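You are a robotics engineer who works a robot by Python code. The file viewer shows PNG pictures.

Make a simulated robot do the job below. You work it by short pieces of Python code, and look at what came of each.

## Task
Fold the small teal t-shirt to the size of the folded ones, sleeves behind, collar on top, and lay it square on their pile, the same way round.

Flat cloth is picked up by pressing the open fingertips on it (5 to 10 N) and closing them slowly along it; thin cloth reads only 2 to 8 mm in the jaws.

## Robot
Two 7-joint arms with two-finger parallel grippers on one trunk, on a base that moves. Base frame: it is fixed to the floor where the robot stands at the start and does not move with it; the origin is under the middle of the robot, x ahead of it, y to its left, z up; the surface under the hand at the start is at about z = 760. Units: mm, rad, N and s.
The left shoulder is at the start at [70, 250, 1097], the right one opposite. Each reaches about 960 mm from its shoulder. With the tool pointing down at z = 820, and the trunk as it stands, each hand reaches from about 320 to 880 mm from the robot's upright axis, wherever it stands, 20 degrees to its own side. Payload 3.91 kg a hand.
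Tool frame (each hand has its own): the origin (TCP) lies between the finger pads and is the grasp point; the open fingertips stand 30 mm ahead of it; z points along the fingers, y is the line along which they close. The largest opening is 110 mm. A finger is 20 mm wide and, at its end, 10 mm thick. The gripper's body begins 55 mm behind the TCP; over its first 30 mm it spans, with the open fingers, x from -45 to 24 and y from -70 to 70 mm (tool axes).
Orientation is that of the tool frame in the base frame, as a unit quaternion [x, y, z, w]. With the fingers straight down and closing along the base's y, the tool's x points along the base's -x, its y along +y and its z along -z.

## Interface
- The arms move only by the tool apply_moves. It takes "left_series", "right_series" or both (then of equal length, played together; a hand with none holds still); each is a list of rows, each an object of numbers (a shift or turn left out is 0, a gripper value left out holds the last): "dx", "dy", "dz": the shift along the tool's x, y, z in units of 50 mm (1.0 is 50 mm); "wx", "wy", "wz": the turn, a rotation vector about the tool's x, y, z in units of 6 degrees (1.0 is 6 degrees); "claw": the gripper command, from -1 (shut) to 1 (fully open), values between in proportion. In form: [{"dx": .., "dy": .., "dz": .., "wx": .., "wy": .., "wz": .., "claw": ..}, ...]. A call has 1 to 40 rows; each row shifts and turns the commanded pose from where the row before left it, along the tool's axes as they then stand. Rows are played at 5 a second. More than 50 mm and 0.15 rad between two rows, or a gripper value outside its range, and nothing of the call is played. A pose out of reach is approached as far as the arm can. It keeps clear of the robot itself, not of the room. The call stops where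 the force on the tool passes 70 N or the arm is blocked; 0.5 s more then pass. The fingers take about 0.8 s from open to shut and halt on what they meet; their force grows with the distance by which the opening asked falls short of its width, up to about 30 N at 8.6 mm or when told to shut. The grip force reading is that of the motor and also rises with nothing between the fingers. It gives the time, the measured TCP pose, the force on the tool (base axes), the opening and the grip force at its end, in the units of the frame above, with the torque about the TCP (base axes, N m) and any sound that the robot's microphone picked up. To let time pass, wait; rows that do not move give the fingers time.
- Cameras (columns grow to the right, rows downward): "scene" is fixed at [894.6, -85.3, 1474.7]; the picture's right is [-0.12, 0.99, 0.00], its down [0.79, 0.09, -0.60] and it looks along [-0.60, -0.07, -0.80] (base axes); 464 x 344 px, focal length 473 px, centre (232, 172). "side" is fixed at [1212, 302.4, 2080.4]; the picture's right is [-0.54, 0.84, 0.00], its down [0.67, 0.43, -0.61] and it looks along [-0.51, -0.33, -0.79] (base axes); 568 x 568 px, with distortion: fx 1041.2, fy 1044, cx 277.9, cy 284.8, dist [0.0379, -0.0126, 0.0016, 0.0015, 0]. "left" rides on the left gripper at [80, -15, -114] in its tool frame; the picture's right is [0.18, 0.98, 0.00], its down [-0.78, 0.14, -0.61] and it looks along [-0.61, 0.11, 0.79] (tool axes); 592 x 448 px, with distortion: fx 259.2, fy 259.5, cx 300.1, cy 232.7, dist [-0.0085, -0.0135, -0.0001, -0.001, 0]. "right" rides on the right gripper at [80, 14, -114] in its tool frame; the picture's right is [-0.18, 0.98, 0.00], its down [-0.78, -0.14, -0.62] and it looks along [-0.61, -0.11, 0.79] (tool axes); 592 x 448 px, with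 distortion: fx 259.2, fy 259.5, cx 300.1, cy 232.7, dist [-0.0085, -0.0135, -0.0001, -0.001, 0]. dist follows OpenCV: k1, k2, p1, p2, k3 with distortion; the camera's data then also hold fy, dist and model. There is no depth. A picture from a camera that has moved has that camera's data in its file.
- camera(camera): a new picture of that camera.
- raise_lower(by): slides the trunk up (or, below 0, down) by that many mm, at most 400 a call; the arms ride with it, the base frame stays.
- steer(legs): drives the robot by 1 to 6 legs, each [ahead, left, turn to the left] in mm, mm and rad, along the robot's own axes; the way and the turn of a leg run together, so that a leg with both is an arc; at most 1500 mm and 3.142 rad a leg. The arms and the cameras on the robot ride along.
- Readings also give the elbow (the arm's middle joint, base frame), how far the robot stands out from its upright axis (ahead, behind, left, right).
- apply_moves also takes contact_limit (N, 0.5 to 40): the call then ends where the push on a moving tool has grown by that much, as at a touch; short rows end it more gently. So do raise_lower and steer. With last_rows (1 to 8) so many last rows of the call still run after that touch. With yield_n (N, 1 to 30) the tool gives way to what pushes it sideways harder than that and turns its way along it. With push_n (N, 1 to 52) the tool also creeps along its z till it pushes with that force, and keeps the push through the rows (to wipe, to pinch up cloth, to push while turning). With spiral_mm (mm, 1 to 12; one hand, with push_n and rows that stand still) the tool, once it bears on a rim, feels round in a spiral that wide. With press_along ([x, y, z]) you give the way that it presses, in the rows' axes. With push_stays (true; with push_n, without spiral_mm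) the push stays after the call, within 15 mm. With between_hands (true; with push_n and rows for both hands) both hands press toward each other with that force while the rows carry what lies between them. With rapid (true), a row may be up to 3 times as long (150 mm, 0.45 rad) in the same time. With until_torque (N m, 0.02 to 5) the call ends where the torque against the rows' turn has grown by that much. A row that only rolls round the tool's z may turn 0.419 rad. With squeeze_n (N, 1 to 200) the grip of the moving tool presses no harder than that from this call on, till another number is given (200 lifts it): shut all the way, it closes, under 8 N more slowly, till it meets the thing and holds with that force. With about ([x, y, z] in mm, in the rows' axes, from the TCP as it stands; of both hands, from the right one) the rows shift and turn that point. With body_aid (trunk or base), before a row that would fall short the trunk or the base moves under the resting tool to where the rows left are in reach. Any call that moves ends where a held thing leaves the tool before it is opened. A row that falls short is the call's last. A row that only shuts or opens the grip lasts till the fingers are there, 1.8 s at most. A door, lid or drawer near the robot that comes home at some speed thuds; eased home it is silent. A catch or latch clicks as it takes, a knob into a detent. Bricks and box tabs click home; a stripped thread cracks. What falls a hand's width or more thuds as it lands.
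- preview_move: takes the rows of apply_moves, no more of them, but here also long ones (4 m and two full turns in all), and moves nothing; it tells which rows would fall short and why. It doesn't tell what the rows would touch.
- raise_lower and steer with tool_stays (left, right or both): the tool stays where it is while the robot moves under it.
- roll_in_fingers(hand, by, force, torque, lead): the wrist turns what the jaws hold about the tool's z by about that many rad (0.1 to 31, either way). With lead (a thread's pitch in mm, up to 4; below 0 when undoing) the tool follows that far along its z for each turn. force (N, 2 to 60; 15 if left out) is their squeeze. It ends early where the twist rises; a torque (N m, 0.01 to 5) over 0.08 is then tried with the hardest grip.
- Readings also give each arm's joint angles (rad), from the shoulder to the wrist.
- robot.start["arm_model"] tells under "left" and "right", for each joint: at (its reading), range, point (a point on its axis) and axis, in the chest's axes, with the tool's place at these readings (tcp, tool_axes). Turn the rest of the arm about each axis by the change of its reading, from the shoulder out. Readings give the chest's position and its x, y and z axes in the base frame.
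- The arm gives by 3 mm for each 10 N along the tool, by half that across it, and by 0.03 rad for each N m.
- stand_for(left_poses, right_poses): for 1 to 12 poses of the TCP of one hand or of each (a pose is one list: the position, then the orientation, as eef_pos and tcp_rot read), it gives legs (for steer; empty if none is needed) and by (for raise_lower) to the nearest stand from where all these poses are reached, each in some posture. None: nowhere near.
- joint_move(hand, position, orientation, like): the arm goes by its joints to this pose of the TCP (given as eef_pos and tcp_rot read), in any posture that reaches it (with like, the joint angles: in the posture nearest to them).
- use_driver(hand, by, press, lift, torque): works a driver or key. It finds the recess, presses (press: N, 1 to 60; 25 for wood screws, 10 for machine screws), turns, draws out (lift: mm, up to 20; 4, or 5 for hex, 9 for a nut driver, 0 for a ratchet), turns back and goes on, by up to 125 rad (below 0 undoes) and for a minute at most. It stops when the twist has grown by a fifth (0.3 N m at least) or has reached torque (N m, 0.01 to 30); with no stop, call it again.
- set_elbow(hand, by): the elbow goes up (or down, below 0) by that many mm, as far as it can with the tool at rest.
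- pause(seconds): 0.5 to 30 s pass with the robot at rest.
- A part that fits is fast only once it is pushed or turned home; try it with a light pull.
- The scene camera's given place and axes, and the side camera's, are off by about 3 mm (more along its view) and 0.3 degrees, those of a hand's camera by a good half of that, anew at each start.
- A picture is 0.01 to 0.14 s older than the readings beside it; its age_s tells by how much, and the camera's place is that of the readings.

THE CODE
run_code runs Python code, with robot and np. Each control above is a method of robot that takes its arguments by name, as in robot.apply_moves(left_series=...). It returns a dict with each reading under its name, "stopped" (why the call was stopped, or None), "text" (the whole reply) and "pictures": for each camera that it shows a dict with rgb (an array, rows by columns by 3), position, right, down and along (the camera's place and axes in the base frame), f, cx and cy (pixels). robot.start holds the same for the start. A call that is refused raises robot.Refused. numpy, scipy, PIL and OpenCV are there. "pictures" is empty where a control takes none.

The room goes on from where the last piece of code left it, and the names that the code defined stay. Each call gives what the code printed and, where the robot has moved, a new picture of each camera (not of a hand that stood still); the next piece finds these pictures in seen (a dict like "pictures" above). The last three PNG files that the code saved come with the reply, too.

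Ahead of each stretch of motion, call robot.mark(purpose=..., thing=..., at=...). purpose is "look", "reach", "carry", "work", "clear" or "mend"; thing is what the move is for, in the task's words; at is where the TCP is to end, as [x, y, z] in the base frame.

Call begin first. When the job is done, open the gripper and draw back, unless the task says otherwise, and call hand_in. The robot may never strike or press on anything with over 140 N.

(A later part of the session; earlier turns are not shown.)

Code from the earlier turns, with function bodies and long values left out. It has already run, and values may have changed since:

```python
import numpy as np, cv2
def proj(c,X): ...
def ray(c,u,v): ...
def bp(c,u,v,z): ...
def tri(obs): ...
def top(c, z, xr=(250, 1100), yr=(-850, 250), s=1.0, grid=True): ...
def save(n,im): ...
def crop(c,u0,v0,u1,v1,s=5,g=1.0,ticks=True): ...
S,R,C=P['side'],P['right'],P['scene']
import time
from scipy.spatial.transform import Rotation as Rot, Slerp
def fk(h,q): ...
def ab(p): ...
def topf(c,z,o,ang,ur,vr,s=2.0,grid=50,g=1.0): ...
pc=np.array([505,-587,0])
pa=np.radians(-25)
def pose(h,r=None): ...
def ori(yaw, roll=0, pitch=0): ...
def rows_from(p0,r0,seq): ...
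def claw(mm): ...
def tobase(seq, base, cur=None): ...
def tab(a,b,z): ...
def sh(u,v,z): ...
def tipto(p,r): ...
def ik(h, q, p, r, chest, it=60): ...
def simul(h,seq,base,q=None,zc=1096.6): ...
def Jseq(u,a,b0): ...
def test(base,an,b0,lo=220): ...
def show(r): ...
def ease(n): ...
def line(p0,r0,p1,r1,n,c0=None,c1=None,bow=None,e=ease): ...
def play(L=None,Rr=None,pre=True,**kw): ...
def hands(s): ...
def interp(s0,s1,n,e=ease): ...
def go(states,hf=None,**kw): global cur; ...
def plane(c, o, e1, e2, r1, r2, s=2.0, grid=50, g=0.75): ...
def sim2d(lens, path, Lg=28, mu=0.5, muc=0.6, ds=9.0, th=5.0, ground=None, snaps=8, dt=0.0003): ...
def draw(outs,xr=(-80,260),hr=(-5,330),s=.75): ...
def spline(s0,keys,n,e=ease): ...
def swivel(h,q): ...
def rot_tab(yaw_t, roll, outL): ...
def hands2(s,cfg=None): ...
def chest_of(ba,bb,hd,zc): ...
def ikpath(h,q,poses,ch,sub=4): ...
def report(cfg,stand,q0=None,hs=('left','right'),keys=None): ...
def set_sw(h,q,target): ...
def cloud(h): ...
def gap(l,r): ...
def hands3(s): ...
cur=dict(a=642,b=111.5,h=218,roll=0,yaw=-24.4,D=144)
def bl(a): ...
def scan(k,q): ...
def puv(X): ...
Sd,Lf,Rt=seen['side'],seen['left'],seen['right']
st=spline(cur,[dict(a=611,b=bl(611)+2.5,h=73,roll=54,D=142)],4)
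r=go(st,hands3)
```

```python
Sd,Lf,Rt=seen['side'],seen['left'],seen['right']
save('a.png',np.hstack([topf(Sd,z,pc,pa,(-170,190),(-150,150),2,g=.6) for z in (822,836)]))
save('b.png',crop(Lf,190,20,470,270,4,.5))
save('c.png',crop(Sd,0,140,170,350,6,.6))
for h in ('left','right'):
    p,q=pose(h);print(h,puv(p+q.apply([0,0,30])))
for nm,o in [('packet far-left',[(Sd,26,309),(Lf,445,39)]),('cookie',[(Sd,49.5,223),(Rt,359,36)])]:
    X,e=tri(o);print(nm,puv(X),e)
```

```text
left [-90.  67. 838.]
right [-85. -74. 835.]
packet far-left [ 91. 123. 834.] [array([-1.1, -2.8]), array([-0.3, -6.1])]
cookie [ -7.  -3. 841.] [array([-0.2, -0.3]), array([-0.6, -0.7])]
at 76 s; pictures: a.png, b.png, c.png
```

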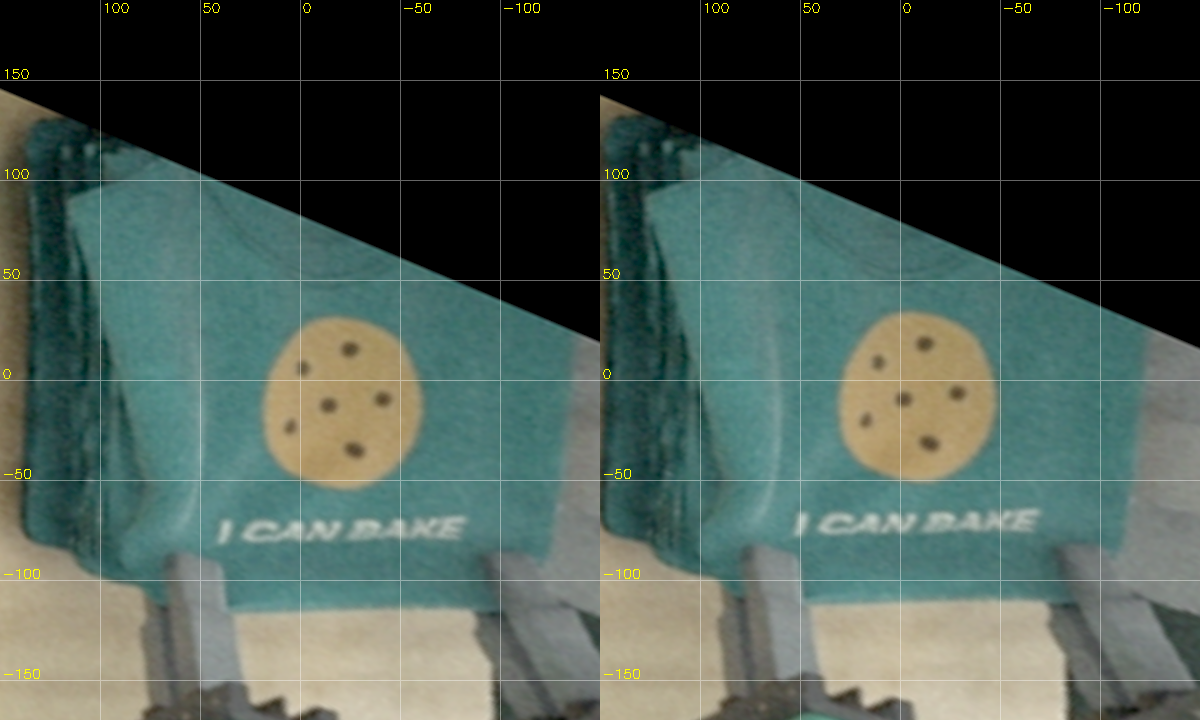

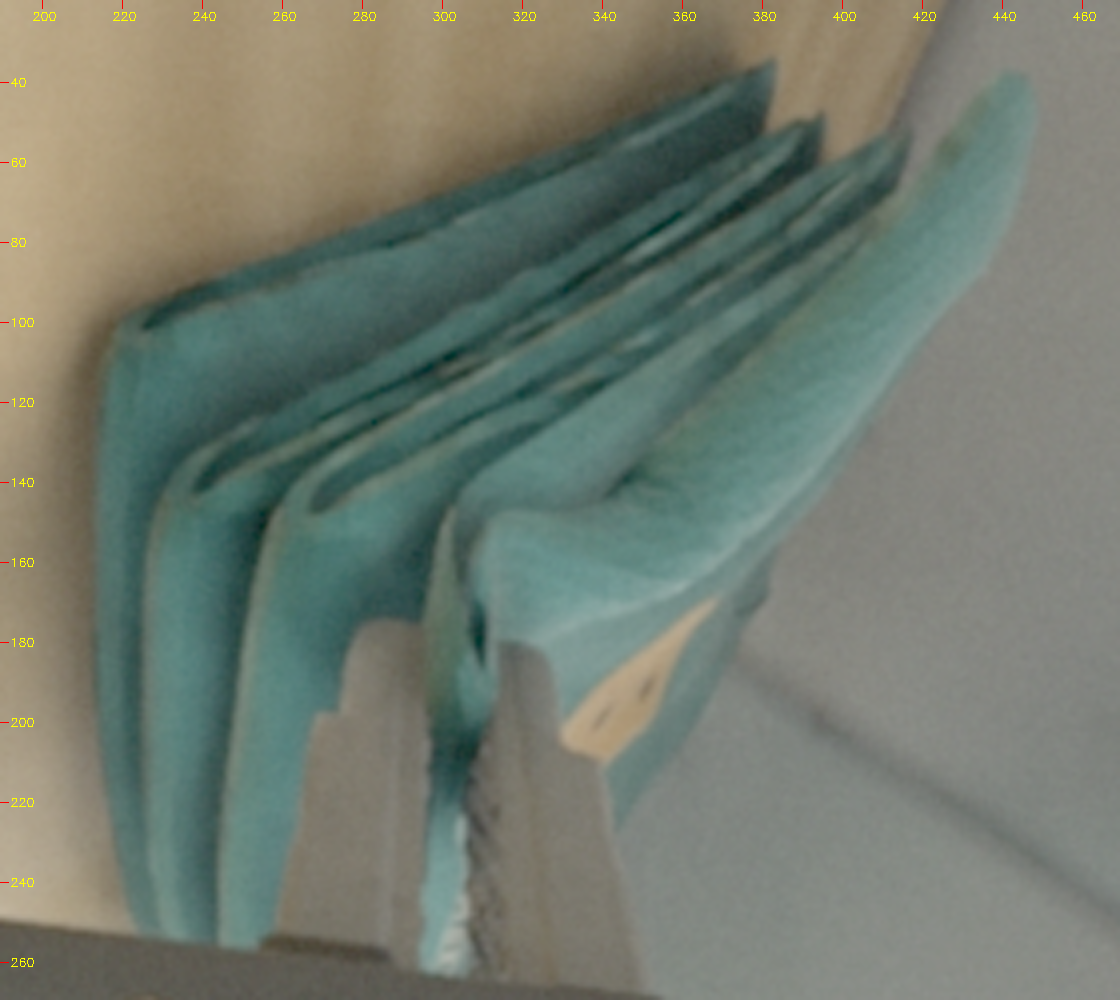

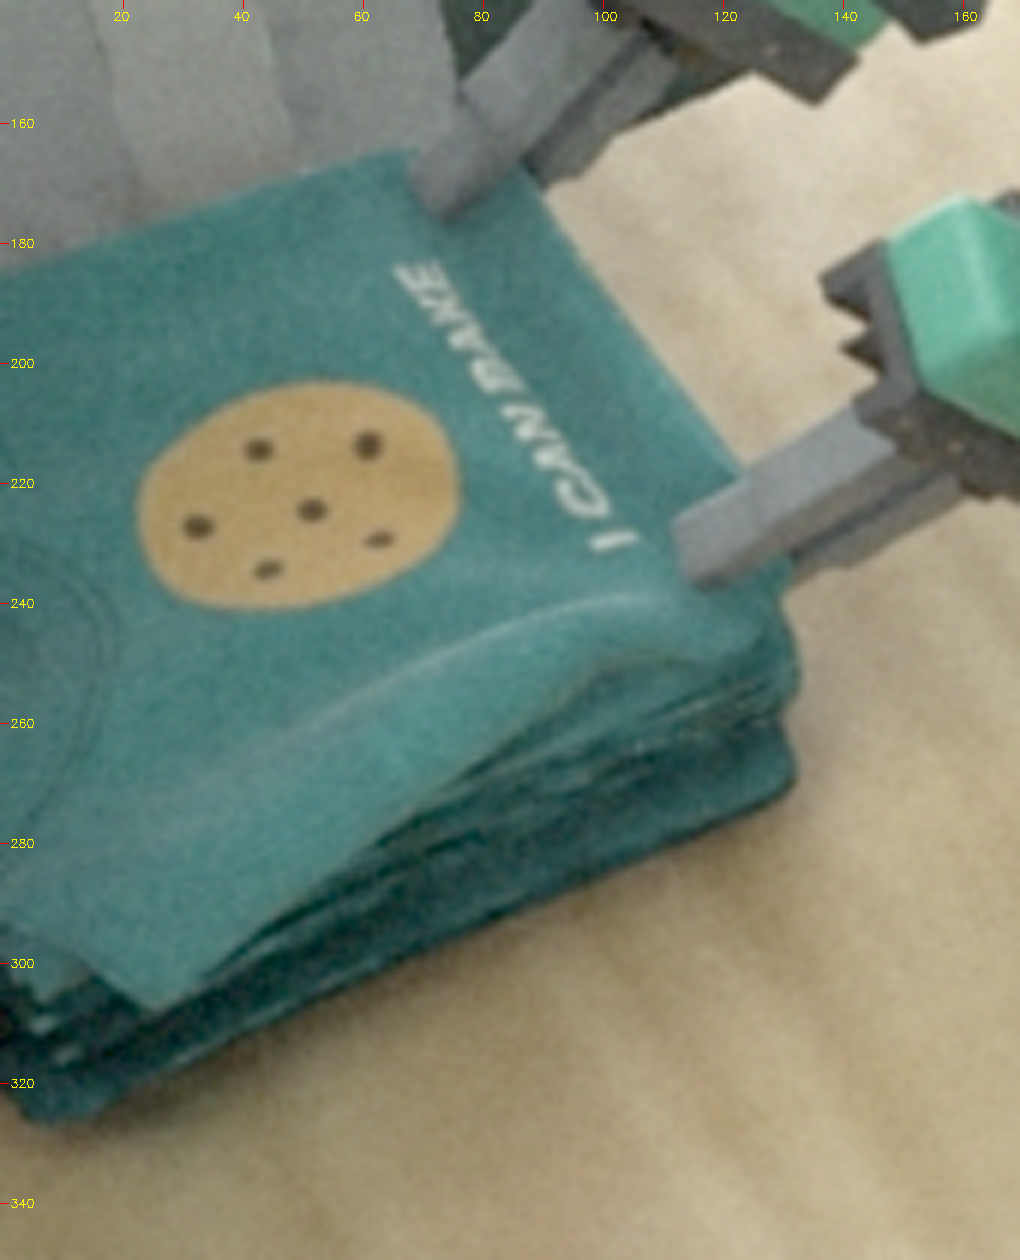

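```python
c0=dict(cur,w=7.)
st=[dict(c0,w=26.,h=c0['h']+1),dict(c0,w=26.,h=c0['h']+2),dict(c0,w=26.,h=c0['h']+2,a=c0['a']-2)]
st+=spline(st[-1],[dict(a=580,h=88,w=28),dict(a=560,h=108,w=30),dict(a=565,h=140,w=34,roll=52,D=150),dict(a=630,h=195,w=45,roll=47,D=165,b=c0['b']+10),dict(a=725,h=235,w=60,roll=40,D=180,b=c0['b']+18)],17)
ch=(np.array(r['chest position']),np.array(r['chest axes']).T);q=r['right_joint angles']
res=ikpath('right',q,[hands3(k)[1] for k in st],ch,sub=1);print([(int(ab(x[2][3])[1]),round(x[0][4],2)) for x in res])
if min(ab(x[2][3])[1] for x in res)>-505:
    robot.mark(purpose='clear',thing='folded small teal t-shirt on the pile',at=[float(x) for x in hands3(st[-1])[0][0]])
    r=go(st,hands3)
```

```text
[(-459, np.float64(-2.79)), (-459, np.float64(-2.78)), (-459, np.float64(-2.79)), (-461, np.float64(-2.79)), (-464, np.float64(-2.8)), (-467, np.float64(-2.8)), (-472, np.float64(-2.8)), (-479, np.float64(-2.78)), (-491, np.float64(-2.73)), (-499, np.float64(-2.69)), (-504, np.float64(-2.64)), (-505, np.float64(-2.61)), (-504, np.float64(-2.57)), (-503, np.float64(-2.54)), (-501, np.float64(-2.52)), (-499, np.float64(-2.5)), (-496, np.float64(-2.49)), (-492, np.float64(-2.48)), (-489, np.float64(-2.47)), (-486, np.float64(-2.46))]
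at 76 s; pictures: none, as the robot has not moved
```

```python
st=[dict(c0,w=26.,h=c0['h']+1),dict(c0,w=26.,h=c0['h']+2),dict(c0,w=26.,h=c0['h']+2,a=c0['a']-2)]
st+=spline(st[-1],[dict(a=580,h=88,w=28,roll=55),dict(a=563,h=106,w=30,roll=56),dict(a=575,h=136,w=32,roll=57,D=150,b=c0['b']+5),dict(a=655,h=180,w=40,roll=55,D=165,b=c0['b']+15),dict(a=745,h=235,w=60,roll=46,D=180,b=c0['b']+22)],17)
res=ikpath('right',q,[hands3(k)[1] for k in st],ch,sub=1);print([(int(ab(x[2][3])[1]),round(float(x[0][4]),2)) for x in res])
if min(ab(x[2][3])[1] for x in res)>-498:
    robot.mark(purpose='clear',thing='folded small teal t-shirt on the pile',at=[float(x) for x in hands3(st[-1])[0][0]])
    r=go(st,hands3)
```

```text
[(-459, -2.79), (-459, -2.78), (-459, -2.79), (-460, -2.79), (-462, -2.8), (-464, -2.81), (-467, -2.82), (-471, -2.82), (-475, -2.8), (-478, -2.78), (-481, -2.75), (-481, -2.72), (-482, -2.69), (-482, -2.67), (-482, -2.64), (-482, -2.61), (-481, -2.58), (-480, -2.56), (-479, -2.54), (-477, -2.52)]
t 81.7 stopped None base [121.1, 10.4, -0.674] chest [128.2, 6.0, 1316.8]
left [ 578.6 -484.7 1019.8] [ 724. -214. 1020.] z [ 0.472 -0.592 -0.653] F [1.9, -1.8, 1.9] open 60.5 grip 0.0 elbow [ 630.  213. 1237.]
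right [ 500.5 -659.  1015.9] [ 722. -405. 1016.] z [ 0.646 -0.306 -0.699] F [0.0, 0.0, -0.3] open 60.8 grip 0.1 elbow [ 235. -455. 1034.]
at 82 s; pictures: scene, right, left, side
```

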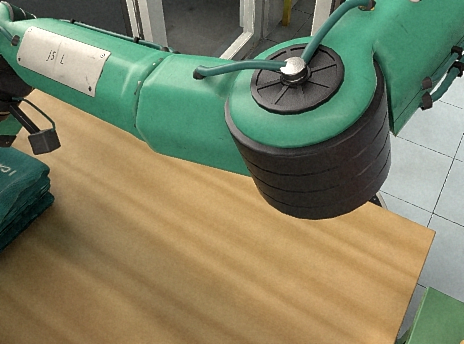

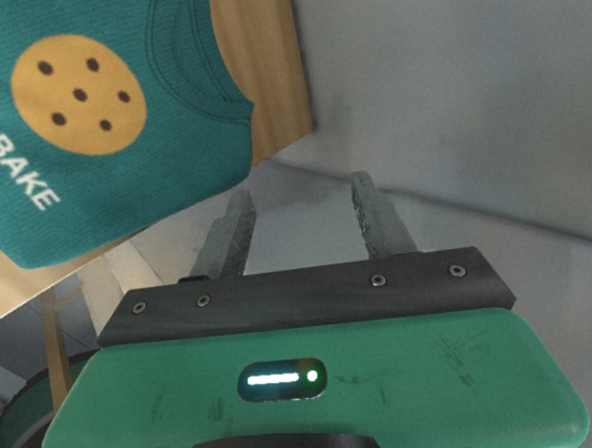

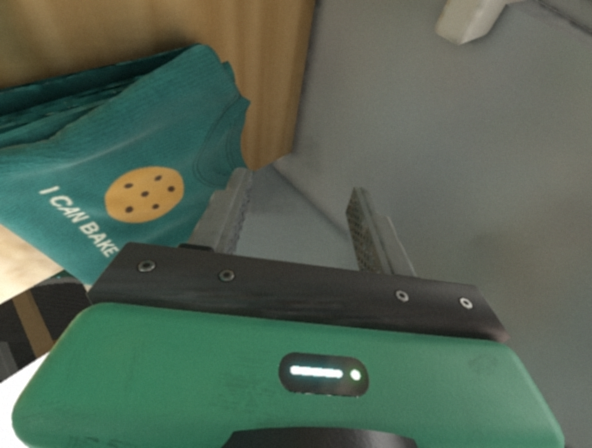

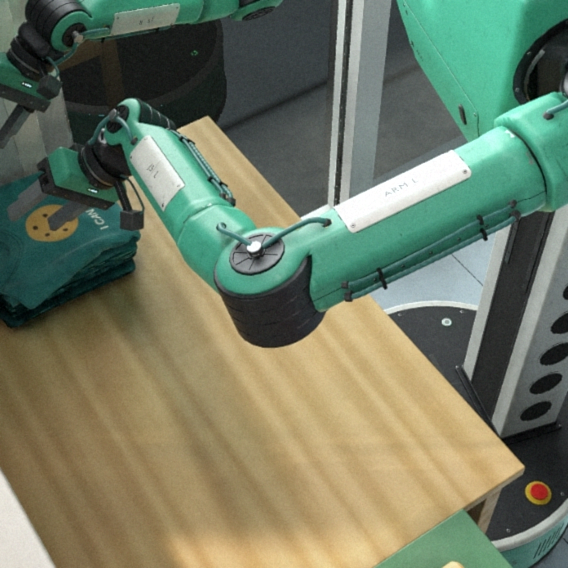

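```python
Sd,Lf,Rt=seen['side'],seen['left'],seen['right'];V1=dict(seen)
print(puv(Rt['position']),puv(Lf['position']))
save('a.png',np.hstack([topf(c,836,pc,pa,(-150,170),(-150,150),1.9,g=.55) for c in (Lf,Rt,Sd)]))
save('b.png',crop(Lf,0,30,270,290,4,.5))
save('c.png',crop(Rt,0,0,300,300,4,.5))
for nm,o in [('chip c',[(Lf,144.5,193.5),(Rt,80.5,95)]),('collar tip R',[(Lf,246,168),(Rt,254,104)]),('corner L',[(Lf,203,44),(Sd,27,309)])]:
    X,e=tri(o);print(nm,puv(X),e)
```

```text
[ -44.   13. 1106.] [ -43.  238. 1066.]
chip c [-13.   7. 850.] [array([ 2.2, -0.7]), array([-3.4,  1. ])]
collar tip R [129. -42. 841.] [array([5.1, 0. ]), array([-6.5,  1.8])]
corner L [ 88. 117. 819.] [array([0. , 0.1]), array([0., 0.])]
at 82 s; pictures: a.png, b.png, c.png
```

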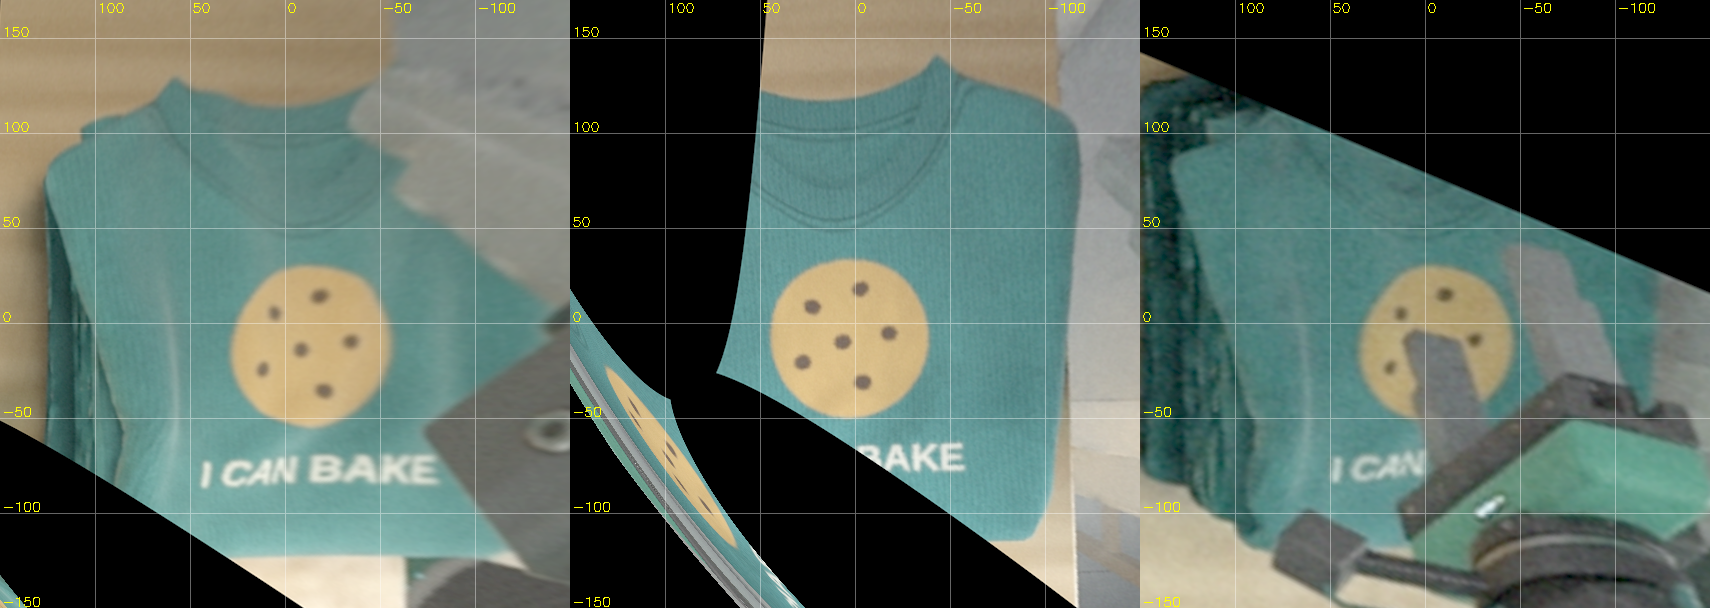

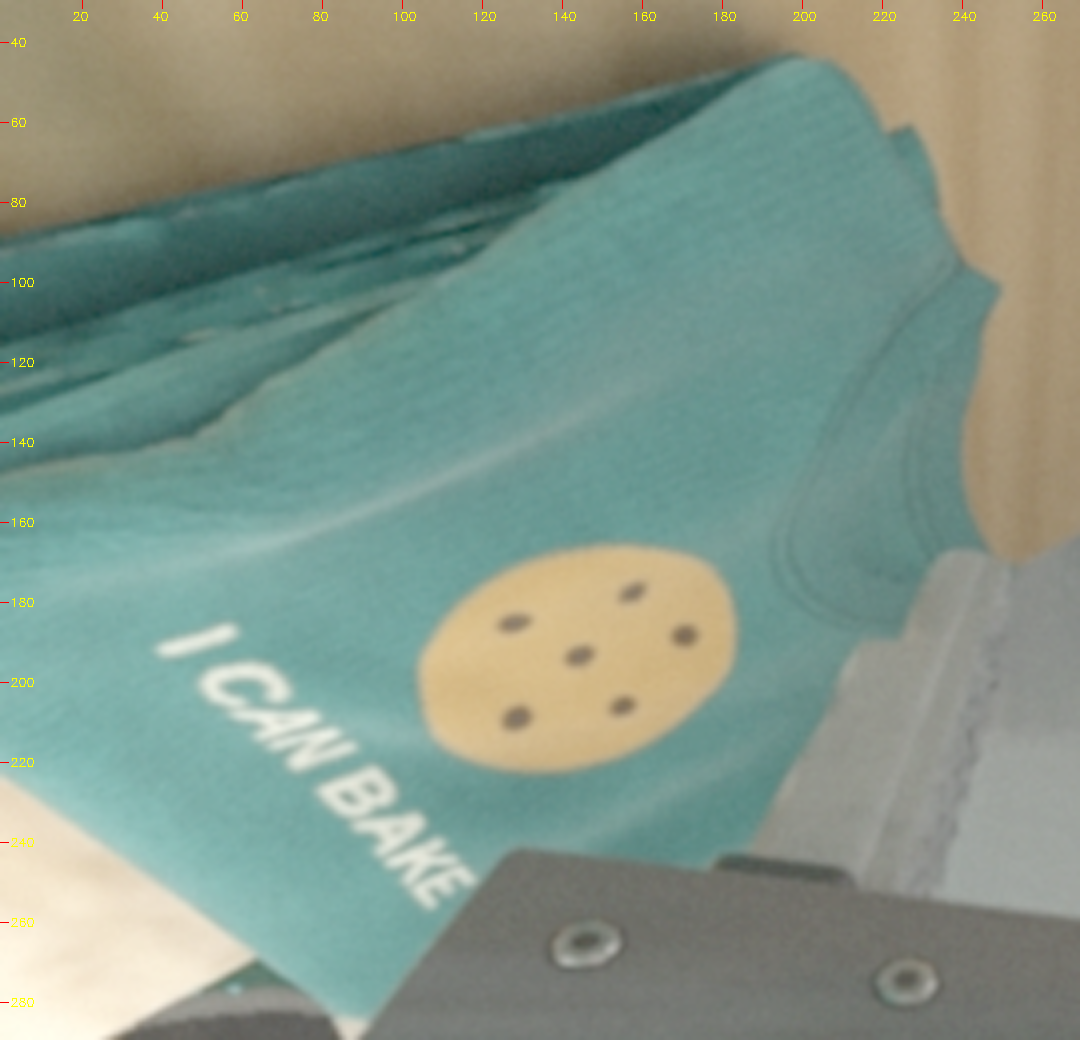

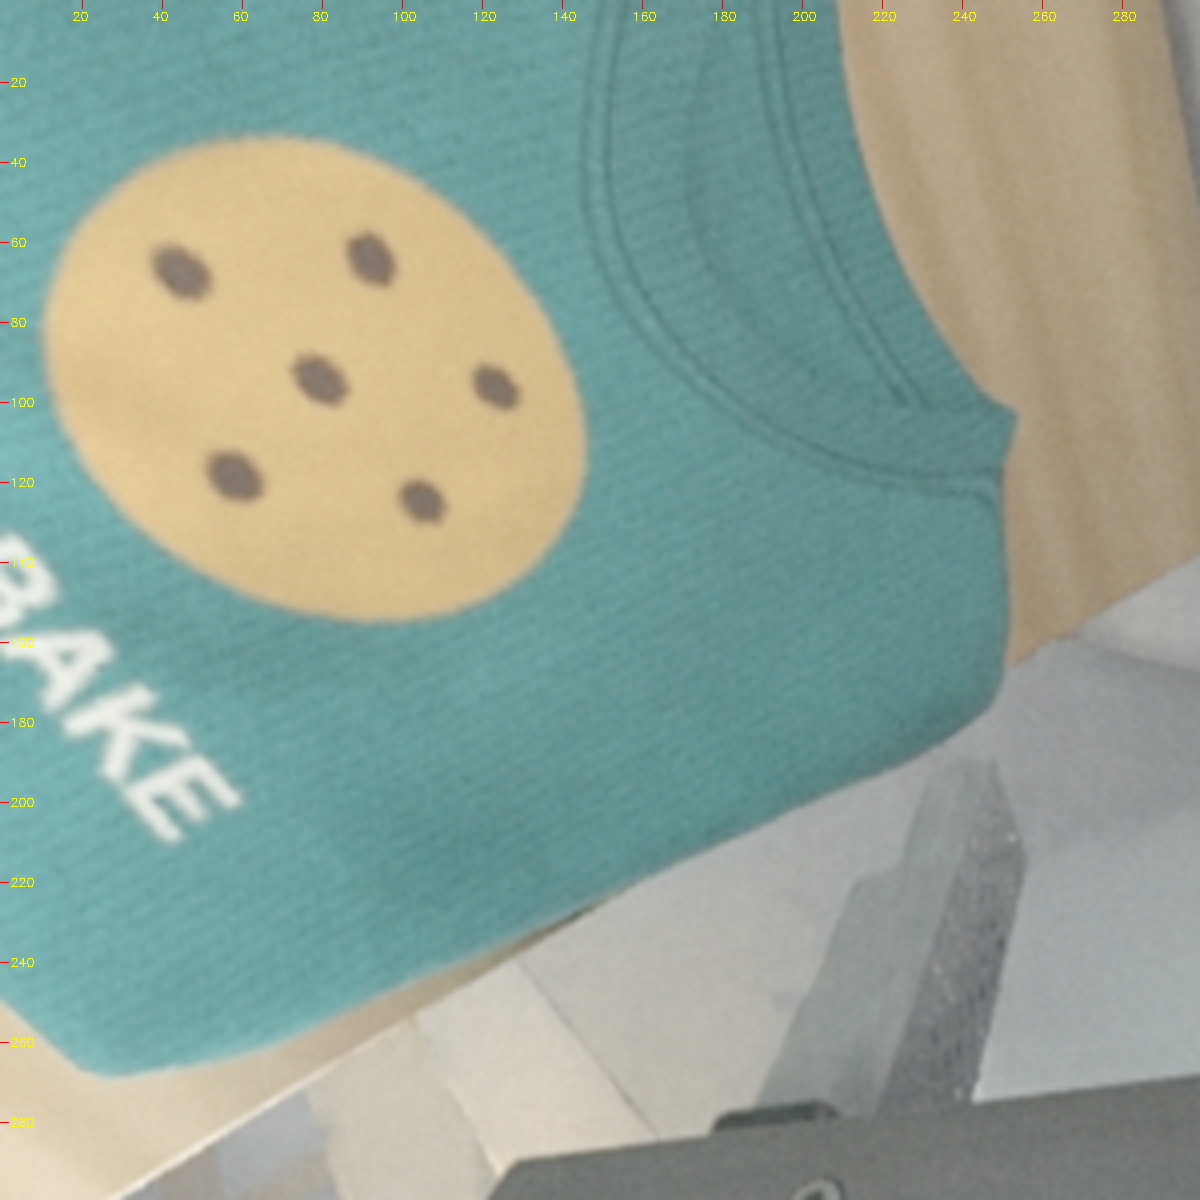

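```python
def simx(X0,T,caps,Lg=20,muc=.6,mug=.6,muf=1.0,ds=7.,th=4.5,snaps=8,dt=2.5e-4,pins=None):
    X=X0.copy();V_=np.zeros_like(X);N=len(X);s0=np.arange(N-1);tr=np.arange(1,N-1)
    ks=3e6;kb=9810*Lg**3/ds**2;kc=1e6;out=[];steps=int(T/dt);I,Jj=np.meshgrid(np.arange(N),s0,indexing='ij');okp=(abs(I-Jj)>2)&(abs(I-Jj-1)>2)
    def add(F,i,f): F[:,0]+=np.bincount(i,f[:,0],N);F[:,1]+=np.bincount(i,f[:,1],N)
    prev=caps(0)
    for s in range(steps):
        t=s*dt;F=np.zeros_like(X);F[:,1]-=9810;F-=8*V_
        e=X[1:]-X[:-1];l=np.hypot(e[:,0],e[:,1]);u=e/l[:,None]
        f=u*(ks*(l-ds)+200*((V_[1:]-V_[:-1])*u).sum(1))[:,None];F[:-1]+=f;F[1:]-=f
        e1=e[:-1];e2=e[1:];an=np.arctan2(e1[:,0]*e2[:,1]-e1[:,1]*e2[:,0],(e1*e2).sum(1))
        nn=np.c_[-e[:,1],e[:,0]]/(l*l)[:,None];M=(kb*an)[:,None];F[:-2]-=M*nn[:-1];F[2:]-=M*nn[1:];F[1:-1]+=M*(nn[:-1]+nn[1:])
        if s%25==0:
            mid=(X[1:]+X[:-1])/2;pi,pj=np.nonzero(okp&(((X[:,None]-mid[None])**2).sum(2)<(ds*.6+th+1)**2))
        if len(pi):
            w0=(((X[pi]-X[pj])*e[pj]).sum(1)/l[pj]**2);w=w0.clip(0,1)[:,None];dd=X[pi]-X[pj]-w*e[pj];dl=np.hypot(dd[:,0],dd[:,1])+1e-9
            fn=.4*kc*(th-dl).clip(0);n2=dd/dl[:,None];tt=np.c_[-n2[:,1],n2[:,0]];vr=V_[pi]-(1-w)*V_[pj]-w*V_[pj+1]
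            ft=(-700*(vr*tt).sum(1)).clip(-muc*fn,muc*fn);f=n2*(fn-(fn>0)*100*(vr*n2).sum(1))[:,None]+tt*ft[:,None]
            add(F,pi,f);add(F,pj,-(1-w)*f);add(F,pj+1,-w*f)
        cs=caps(t)
        for k,(a,b,rad) in enumerate(cs):
            d=b-a;w=((X-a)@d/(d@d)).clip(0,1)[:,None];dd=X-a-w*d;dl=np.hypot(dd[:,0],dd[:,1])+1e-9;idx=np.nonzero(dl<rad+th/2)[0]
            if len(idx):
                n2=dd[idx]/dl[idx,None];tt=np.c_[-n2[:,1],n2[:,0]];vr=V_[idx]-((1-w[idx])*(a-prev[k][0])+w[idx]*(b-prev[k][1]))/dt
                fn=(kc*(rad+th/2-dl[idx])-400*(vr*n2).sum(1)).clip(0);mu=mug if k==0 else muf
                ft=(-(vr*tt).sum(1)/dt*.7-(F[idx]*tt).sum(1)).clip(-mu*fn,mu*fn);F[idx]+=n2*fn[:,None]+tt*ft[:,None]
        prev=cs;V_+=F*dt;X+=V_*dt
        if pins:
            for i,p in pins(t): X[i]=p;V_[i]=0
        if s%(steps//snaps)==steps//snaps-1: out.append((X.copy(),cs))
    return out
def init(fl=122,fr=122,ds=7.):
    pts=[(282-2*fr+0+2,2.5),(-fr+14,2.5),(-fr+5,9),(-fr+14,17),(0,13),(fl-14,21),(fl-5,14),(fl-14,7.5),(2*fl-282,7.5)]
    pts=np.array(pts,float);d=np.r_[0,np.cumsum(np.linalg.norm(np.diff(pts,axis=0),axis=1))];s=np.arange(0,d[-1],ds)
    return np.c_[np.interp(s,d,pts[:,0]),np.interp(s,d,pts[:,1])]
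GR=(np.array([-88.,-10]),np.array([88.,-10]),10)
def drawx(outs,xr=(-145,145),hr=(-25,90),s=1.05):
    rows=[]
    for out in outs:
        ims=[]
        for X,cs in out:
            im=np.full((int((hr[1]-hr[0])*s),int((xr[1]-xr[0])*s),3),255,'u1');px=lambda p:(int((p[0]-xr[0])*s),int((hr[1]-p[1])*s))
            for x in (-98,98): cv2.line(im,px((x,-99)),px((x,999)),(200,200,200),1)
            for a,b,rad in cs: cv2.line(im,px(a),px(b),(170,170,170),int(2*rad*s))
            cv2.polylines(im,[np.array([px(p) for p in X],'i4')],False,(0,0,200),1,cv2.LINE_AA);im[:,-1]=0;im[-1]=0;ims.append(im)
        rows.append(np.hstack(ims))
    return np.vstack(rows)
def pushers(vin,tilt,low):
    def caps(t):
        x=np.interp(t,[0,.4,1.4,1.6,2.3,9],[135,135,vin,vin,135,135]);d=np.array([np.sin(np.radians(tilt)),np.cos(np.radians(tilt))])
        a=np.array([x+5,low]);m=np.array([-1,1.]);return [GR,(a,a+90*d,5),(a*m,(a+90*d)*m,5)]
    return caps
outs=[]
for Lg,vin,tilt,low in [(18,92,0,3),(18,75,0,6),(26,92,0,3),(26,75,0,6),(18,80,35,6),(26,80,35,6)]:
    o=simx(init(),2.9,pushers(vin,tilt,low),Lg=Lg,snaps=10);outs.append([o[k] for k in (0,2,4,6,9)]);print(Lg,vin,tilt,np.ptp(o[0][0][:,0]).round(),np.ptp(o[-1][0][:,0]).round(),o[-1][0][:,1].max().round())
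save('s.png',drawx(outs))
```

```text
18 92 0 228.0 229.0 11.0
18 75 0 228.0 227.0 12.0
26 92 0 224.0 222.0 26.0
26 75 0 224.0 217.0 26.0
18 80 35 228.0 228.0 12.0
26 80 35 224.0 222.0 26.0
at 82 s; pictures: s.png
```

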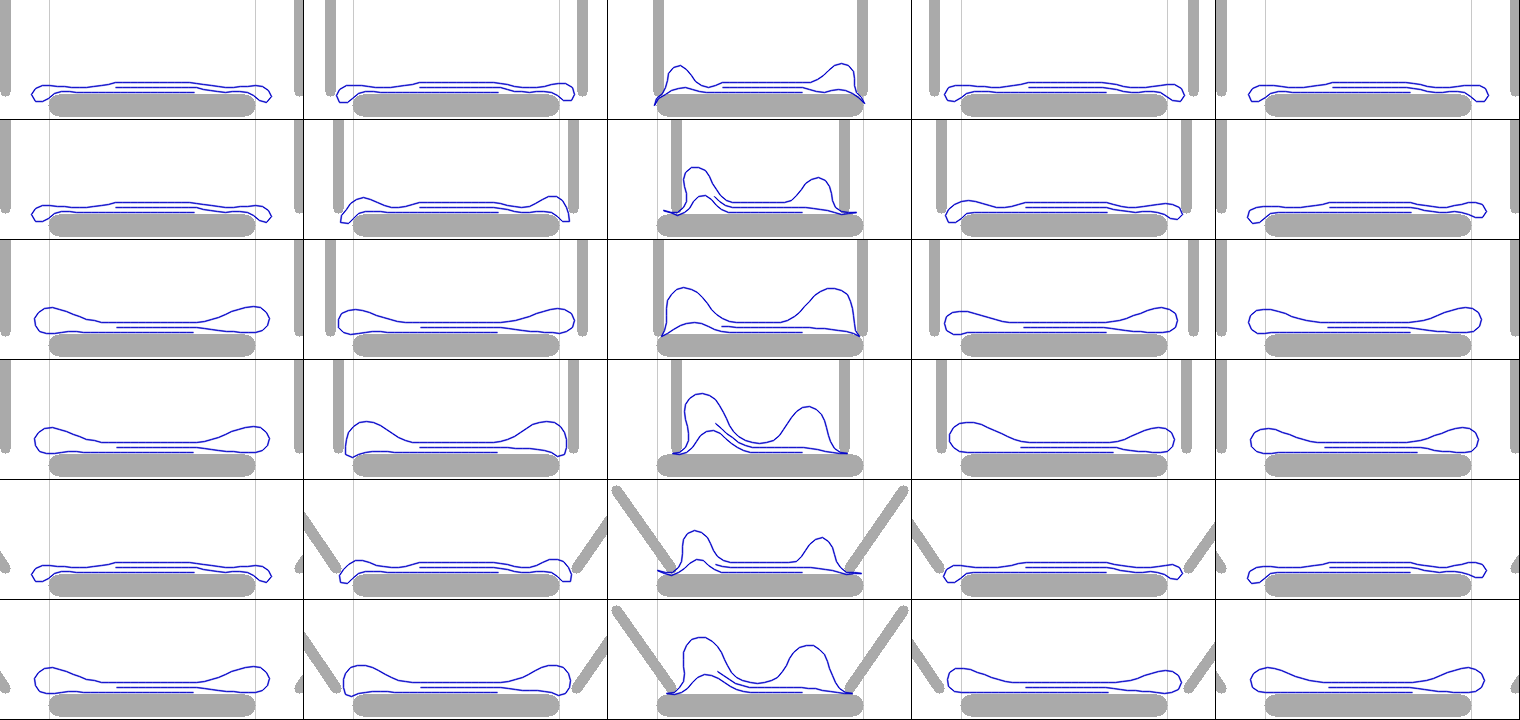

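```python
import os,sys;print(os.cpu_count(),len(os.sched_getaffinity(0)))
src=r'''
import numpy as np, scipy.sparse as sp, cv2, pickle, time
from scipy.spatial import cKDTree
from scipy.spatial.transform import Rotation as Rot
H=14.
half=[(0,183),(293,183),(278,222),(378,287),(457,155),(490,70),(490,0)]
poly=np.array(half+[(u,-m) for u,m in half[::-1][1:]],'f4')
vid={};UV=[];T=[]
def g(i,j):
    if (i,j) not in vid: vid[i,j]=len(UV);UV.append((i*H,j*H))
    return vid[i,j]
for i in range(36):
    for j in range(-21,21):
        q=[(i,j),(i+1,j),(i+1,j+1),(i,j+1)]
        for t in ([(0,1,2),(0,2,3)] if (i+j)%2 else [(0,1,3),(1,2,3)]):
            c=np.mean([q[k] for k in t],0)*H
            if cv2.pointPolygonTest(poly,(float(c[0]),float(c[1])),False)>0: T.append([g(*q[k]) for k in t])
UV=np.array(UV);T=np.array(T);N=len(UV)
ed={}
for t in T:
    for k in range(3): ed.setdefault(tuple(sorted((t[k],t[(k+1)%3]))),[]).append((t[k],t[(k+1)%3],t[(k+2)%3]))
E=np.array(list(ed));L0=np.linalg.norm(UV[E[:,0]]-UV[E[:,1]],axis=1)
HG=np.array([(v[0][0],v[0][1],v[0][2],v[1][2]) for v in ed.values() if len(v)==2])
Dm=sp.csr_matrix((np.r_[-np.ones(len(E)),np.ones(len(E))],(np.r_[np.arange(len(E)),np.arange(len(E))],np.r_[E[:,0],E[:,1]])),shape=(len(E),N));DT=Dm.T.tocsr()
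SH=sp.csr_matrix((np.ones(HG.size),(HG.T.ravel(),np.arange(HG.size))),shape=(N,HG.size))
hl=np.linalg.norm(UV[HG[:,0]]-UV[HG[:,1]],axis=1)
def cr(a,b): return np.stack([a[:,1]*b[:,2]-a[:,2]*b[:,1],a[:,2]*b[:,0]-a[:,0]*b[:,2],a[:,0]*b[:,1]-a[:,1]*b[:,0]],1)
def dot(a,b): return np.einsum('ij,ij->i',a,b)
TC=UV[T].mean(1)
class Sim:
    def __init__(s,X,Lg=18,muc=.5,mug=.4,shear=.15,th=4.5,pile=False):
        s.X=X.copy();s.V=np.zeros_like(X);s.Lg=Lg;s.muc=muc;s.mug=mug;s.th=th;s.pile=pile
        s.k=np.where(L0>H*1.1,shear,1.)*1.2e6;s.cont={};s.snaps=[];s.ang=None
    def bend(s):
        X=s.X;a,b,c,d=[X[HG[:,k]] for k in range(4)];e=b-a;l=np.sqrt(dot(e,e));n1=cr(e,c-a);n2=cr(d-a,e);q1=dot(n1,n1)+1e-6;q2=dot(n2,n2)+1e-6
        an=np.arctan2(dot(cr(n1,n2),e)/l,dot(n1,n2))
        if s.ang is not None: an=an+2*np.pi*np.round((s.ang-an)/(2*np.pi))
        s.ang=an
        M=9810*s.Lg**3/H**2*.8*(hl/H)**2*an
        f1=n1*(M*l/q1)[:,None];f2=n2*(M*l/q2)[:,None];w1=(dot(c-a,e)/l/l)[:,None];w2=(dot(d-a,e)/l/l)[:,None]
        return SH@np.vstack([-(1-w1)*f1-(1-w2)*f2,-w1*f1-w2*f2,f1,f2])
    def detect(s):
        X=s.X;m=cKDTree(X).sparse_distance_matrix(cKDTree(X[T].mean(1)),13.,output_type='ndarray');i,t=m['i'],m['j']
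        ok=np.linalg.norm(UV[i]-TC[t],axis=1)>1.45*H;i,t=i[ok],t[ok]
        a=X[T[t,0]];e1=X[T[t,1]]-a;e2=X[T[t,2]]-a;n=cr(e1,e2);q=dot(n,n);p=X[i]-a
        w1=dot(cr(p,e2),n)/q;w2=dot(cr(e1,p),n)/q;n/=np.sqrt(q)[:,None];d=dot(p,n);W=np.c_[1-w1-w2,w1,w2]
        ok=(W.min(1)>-.12)&(abs(d)<s.th+3.5);i,t,W,n,d=i[ok],t[ok],W[ok].clip(0),n[ok],d[ok];W/=W.sum(1)[:,None]
        key=i*10000+t;sg=np.sign(d);st=np.zeros((len(i),3))
        if len(s.cont.get('key',[])):
            o=np.argsort(s.cont['key']);k=np.searchsorted(s.cont['key'][o],key).clip(0,len(o)-1);k=o[k];hit=s.cont['key'][k]==key
            sg[hit]=s.cont['sg'][k[hit]];st[hit]=s.cont['st'][k[hit]]
        n_=len(i);r=np.arange(n_);C=sp.csr_matrix((np.r_[np.ones(n_),-W.T.ravel()],(np.tile(r,4),np.r_[i,T[t].T.ravel()])),shape=(n_,N))
        cnt=np.bincount(i*2+(sg*n[:,2]>0),minlength=2*N)[i*2+(sg*n[:,2]>0)]
        s.cont=dict(key=key,sg=sg,st=st,n=n*sg[:,None],C=C,CT=C.T.tocsr(),w=1/np.maximum(cnt,1))
    def run(s,Tt,pins=None,snaps=1,dt=4e-4):
        steps=int(Tt/dt);gs=getattr(s,'gs',np.zeros((N,3)));X=s.X;V=s.V
        for k in range(steps):
            if k%12==0: s.detect();c=s.cont
            e=Dm@X;l=np.sqrt(dot(e,e));u=e/l[:,None];F=-(DT@(u*(s.k*(l-L0)+90*dot(Dm@V,u))[:,None]))
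            F+=s.bend();F[:,2]-=9810;F-=5*V
            d=c['C']@X;vr=c['C']@V;n=c['n'];pen=(s.th-dot(d,n)).clip(0,6);vn=dot(vr,n);fn=(2.5e5*pen-120*vn*(pen>0)).clip(0)*c['w']
            vt=vr-n*vn[:,None];st=c['st']+vt*dt;st-=n*dot(st,n)[:,None];ft=-(1.2e5*st+80*vt)*c['w'][:,None];m=np.sqrt(dot(ft,ft))+1e-9;sc=np.minimum(1,s.muc*fn/m)[:,None];c['st']=st*sc
            F+=c['CT']@(n*fn[:,None]+ft*sc)
            if s.pile:
                q=X-np.clip(X,s.pile[0],s.pile[1]);dl=np.sqrt(dot(q,q))+1e-9;gn=q/dl[:,None];pen=(8+s.th/2-dl).clip(0)
                low=X[:,2]<s.pile[0][2]+s.th/2;gn[low]=(0,0,1);pen[low]=s.pile[0][2]+s.th/2-X[low,2]
            else: gn=np.tile([0,0,1.],(N,1));pen=(s.th/2-X[:,2]).clip(0)
            vn=dot(V,gn);fn=(4e5*pen-300*vn*(pen>0)).clip(0);vt=V-gn*vn[:,None];gs=gs+vt*dt;ft=-(2e5*gs+150*vt);m=np.sqrt(dot(ft,ft))+1e-9;sc=np.minimum(1,s.mug*fn/m)[:,None];gs*=sc
            F+=gn*fn[:,None]+ft*sc
            V+=F*dt;X+=V*dt
            if pins is not None:
                if k%5==0: idx,P0=pins(k/steps);_,P1=pins(min(1,(k+5)/steps));pv=(P1-P0)/(5*dt)
                X[idx]=P0+pv*dt*(k%5+1);V[idx]=pv
            if (k+1)%(steps//snaps)==0: s.snaps.append(X.copy())
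        s.gs=gs
def strip():
    u,m=UV.T;X=np.c_[u-238,m,np.full(N,12.)];a=abs(m);fl=a>99
    X[fl,1]=np.sign(m[fl])*(98+10-(a[fl]-98));X[fl,2]=np.where(m[fl]>0,7,2.3);X[(a>99)&(a<113),1]=np.sign(m[(a>99)&(a<113)])*96
    X[(a>70)&(a<99),2]=17
    return X
def render(X,view,s=1.,c=(120,0,40),size=(330,330)):
    Rm={'top':np.array([[0,-1,0],[-1,0,0],[0,0,1.]]),'side':np.array([[1,0,0],[0,0,-1],[0,-1,0.]]),'far':np.array([[0,1,0],[.35,0,-.94],[.94,0,.35]])}[view]
    Q=(X-c)@Rm.T;im=np.full((size[1],size[0],3),255,'u1');n=cr(Q[T[:,1]]-Q[T[:,0]],Q[T[:,2]]-Q[T[:,0]]);n/=np.linalg.norm(n,axis=1)[:,None]+1e-9
    for t in np.argsort(Q[T][:,:,2].mean(1)):
        m=TC[t,1];col=np.array((40,170,170) if abs(m)<98 else ((220,150,60) if m>0 else (120,120,230)))*(.75 if TC[t,0]<238 else 1)*(.45+.55*abs(n[t]@[.4,.3,.87]))
        cv2.fillConvexPoly(im,(Q[T[t],:2]*s+np.array(size)/2).astype('i4'),[int(x) for x in col])
    return im
def width(X):
    k=UV[:,0]>400;return [round(float(x)) for x in (X[k,1].max(),X[k,1].min(),np.ptp(X[:,1]),np.ptp(X[:,0]),X[:,2].max())]
'''
open('cl.py','w').write(src)
sys.path.insert(0,os.getcwd());import importlib,cl as CL;importlib.reload(CL)
t0=time.time();s=CL.Sim(CL.strip());s.run(.5);print(CL.N,time.time()-t0,CL.width(s.X),abs(s.V).max())
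save('s.png',np.hstack([CL.render(s.X,v,1,(0,0,0),(520,520)) for v in ('top','far')]))
```

```text
2 2
1060 1.6136114597320557 [96, -98, 194, 489, 18] 60.34732432588574
at 82 s; pictures: s.png
```

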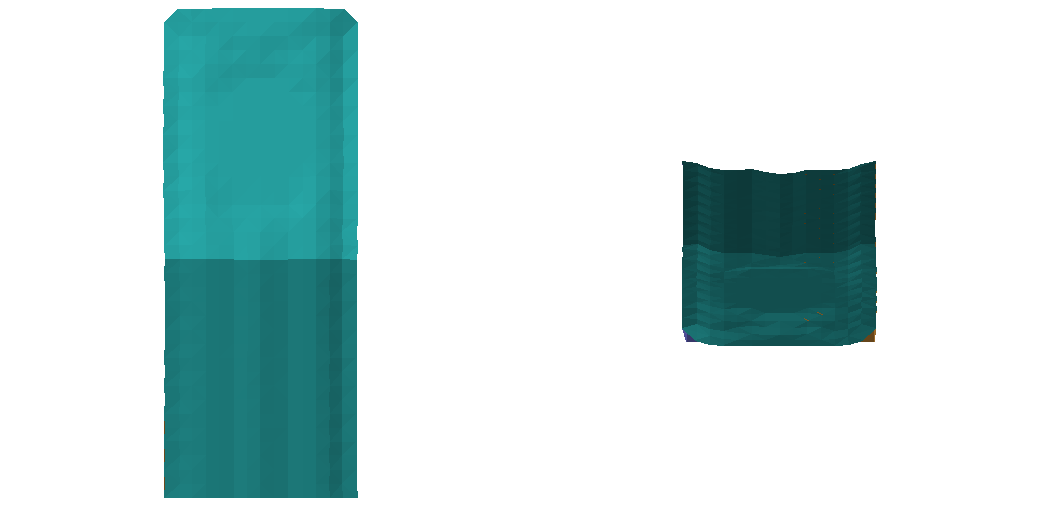

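```python
import copy
def sm(t): return t*t*(3-2*t)
def midpinch(s,vp):
    X=s.X.copy();x=CL.UV[:,0]-238;idx=np.nonzero((abs(x)<=29)&(abs(abs(X[:,1])-vp)<=11))[0];P=X[idx];xx=x[idx];outer=abs(CL.UV[idx,1])<99
    off=np.where(outer,6.5,2.2);z0=np.where(outer,7,2.3)
    def pins(t):
        a=sm(t)*np.pi/2;Q=P.copy();Q[:,0]=np.sign(xx)*(abs(xx)*np.cos(a)+off*np.sin(a));Q[:,2]=P[:,2]*(1-sm(t))+z0*sm(t)+(28-abs(xx))*np.sin(a)*np.where(xx==0,.95,1);return idx,Q
    s.run(.7,pins);return idx
def mover(s,groups,keys,Tt,snaps=1):
    # groups: list of (idx, origin); keys: per group list of (dx,dy,dz,rotvec deg 3) relative, piecewise
    Ps=[s.X[i]-o for i,o in groups];idx=np.concatenate([g[0] for g in groups])
    def pins(t):
        out=[]
        for (i,o),P,k in zip(groups,Ps,keys):
            k=np.vstack([np.zeros(6),k]);v=[np.interp(t,np.linspace(0,1,len(k)),k[:,j]) for j in range(6)]
            out.append(Rot.from_rotvec(np.radians(v[3:])).apply(P)+o+v[:3])
        return idx,np.vstack(out)
    s.run(Tt,pins,snaps)
def S0(vp,**kw):
    s=CL.Sim(CL.strip(),**kw);s.run(.3);idx=midpinch(s,vp)
    mover(s,[(idx,np.zeros(3))],[[(0,0,110,0,0,0),(0,0,220,0,0,0),(0,0,260,0,-20,0),(0,0,260,0,-35,0),(0,0,260,0,-35,0)]],2.6);w1=CL.width(s.X)
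    mover(s,[(idx,np.array([0,0,260.]))],[[(-60,0,-55,0,0,0),(-130,0,-85,0,0,0),(-210,0,-160,0,-16,0),(-290,0,-240,0,-19,0),(-290,0,-240,0,-19,0)]],2.6)
    s.run(.6);s.X[:,0]+=290;print(vp,kw,'hang',w1,'laid',CL.width(s.X));return s
def sheet(ss,name='s.png'):
    save(name,np.vstack([np.hstack([CL.render(X,v,.9,c,(290,290)) for X,v,c in row]) for row in ss]))
res={}
for key,kw in [('a',dict(shear=.15)),('b',dict(shear=.01))]:
    res[key]=S0(72,**kw)
sheet([[(s.snaps[2],'far',(0,0,150)),(s.snaps[2],'side',(0,0,150)),(s.X,'top',(100,0,0)),(s.X,'far',(100,0,0)),(s.X,'side',(100,0,0))] for s in res.values()])
```

```text
72 {'shear': 0.15} hang [120, -118, 238, 83, 288] laid [133, -137, 270, 249, 36]
72 {'shear': 0.01} hang [128, -126, 255, 78, 288] laid [135, -139, 274, 252, 32]
at 82 s; pictures: s.png
```

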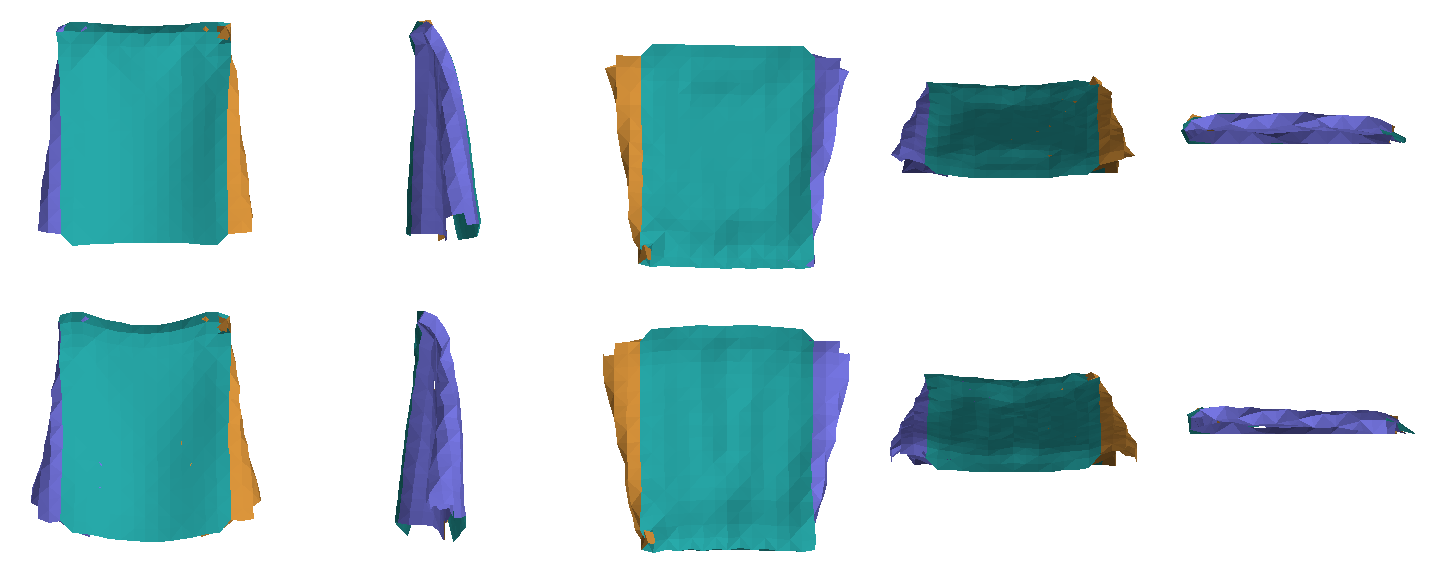

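```python
t0=time.time()
res['c']=S0(72,shear=1.0,Lg=15)
res['d']=S0(42,shear=1.0,Lg=15)
res['e']=S0(28,shear=1.0,Lg=15)
print(time.time()-t0)
sheet([[(s.snaps[2],'far',(0,0,150)),(s.snaps[2],'side',(0,0,150)),(s.X,'top',(100,0,0)),(s.X,'far',(100,0,0)),(s.X,'side',(100,0,0))] for s in [res[k] for k in 'cde']])
```

```text
72 {'shear': 1.0, 'Lg': 15} hang [115, -118, 232, 95, 288] laid [123, -119, 247, 251, 37]
42 {'shear': 1.0, 'Lg': 15} hang [102, -95, 200, 104, 288] laid [108, -105, 227, 250, 50]
28 {'shear': 1.0, 'Lg': 15} hang [90, -89, 192, 125, 288] laid [110, -105, 215, 243, 55]
68.44069957733154
at 82 s; pictures: s.png
```

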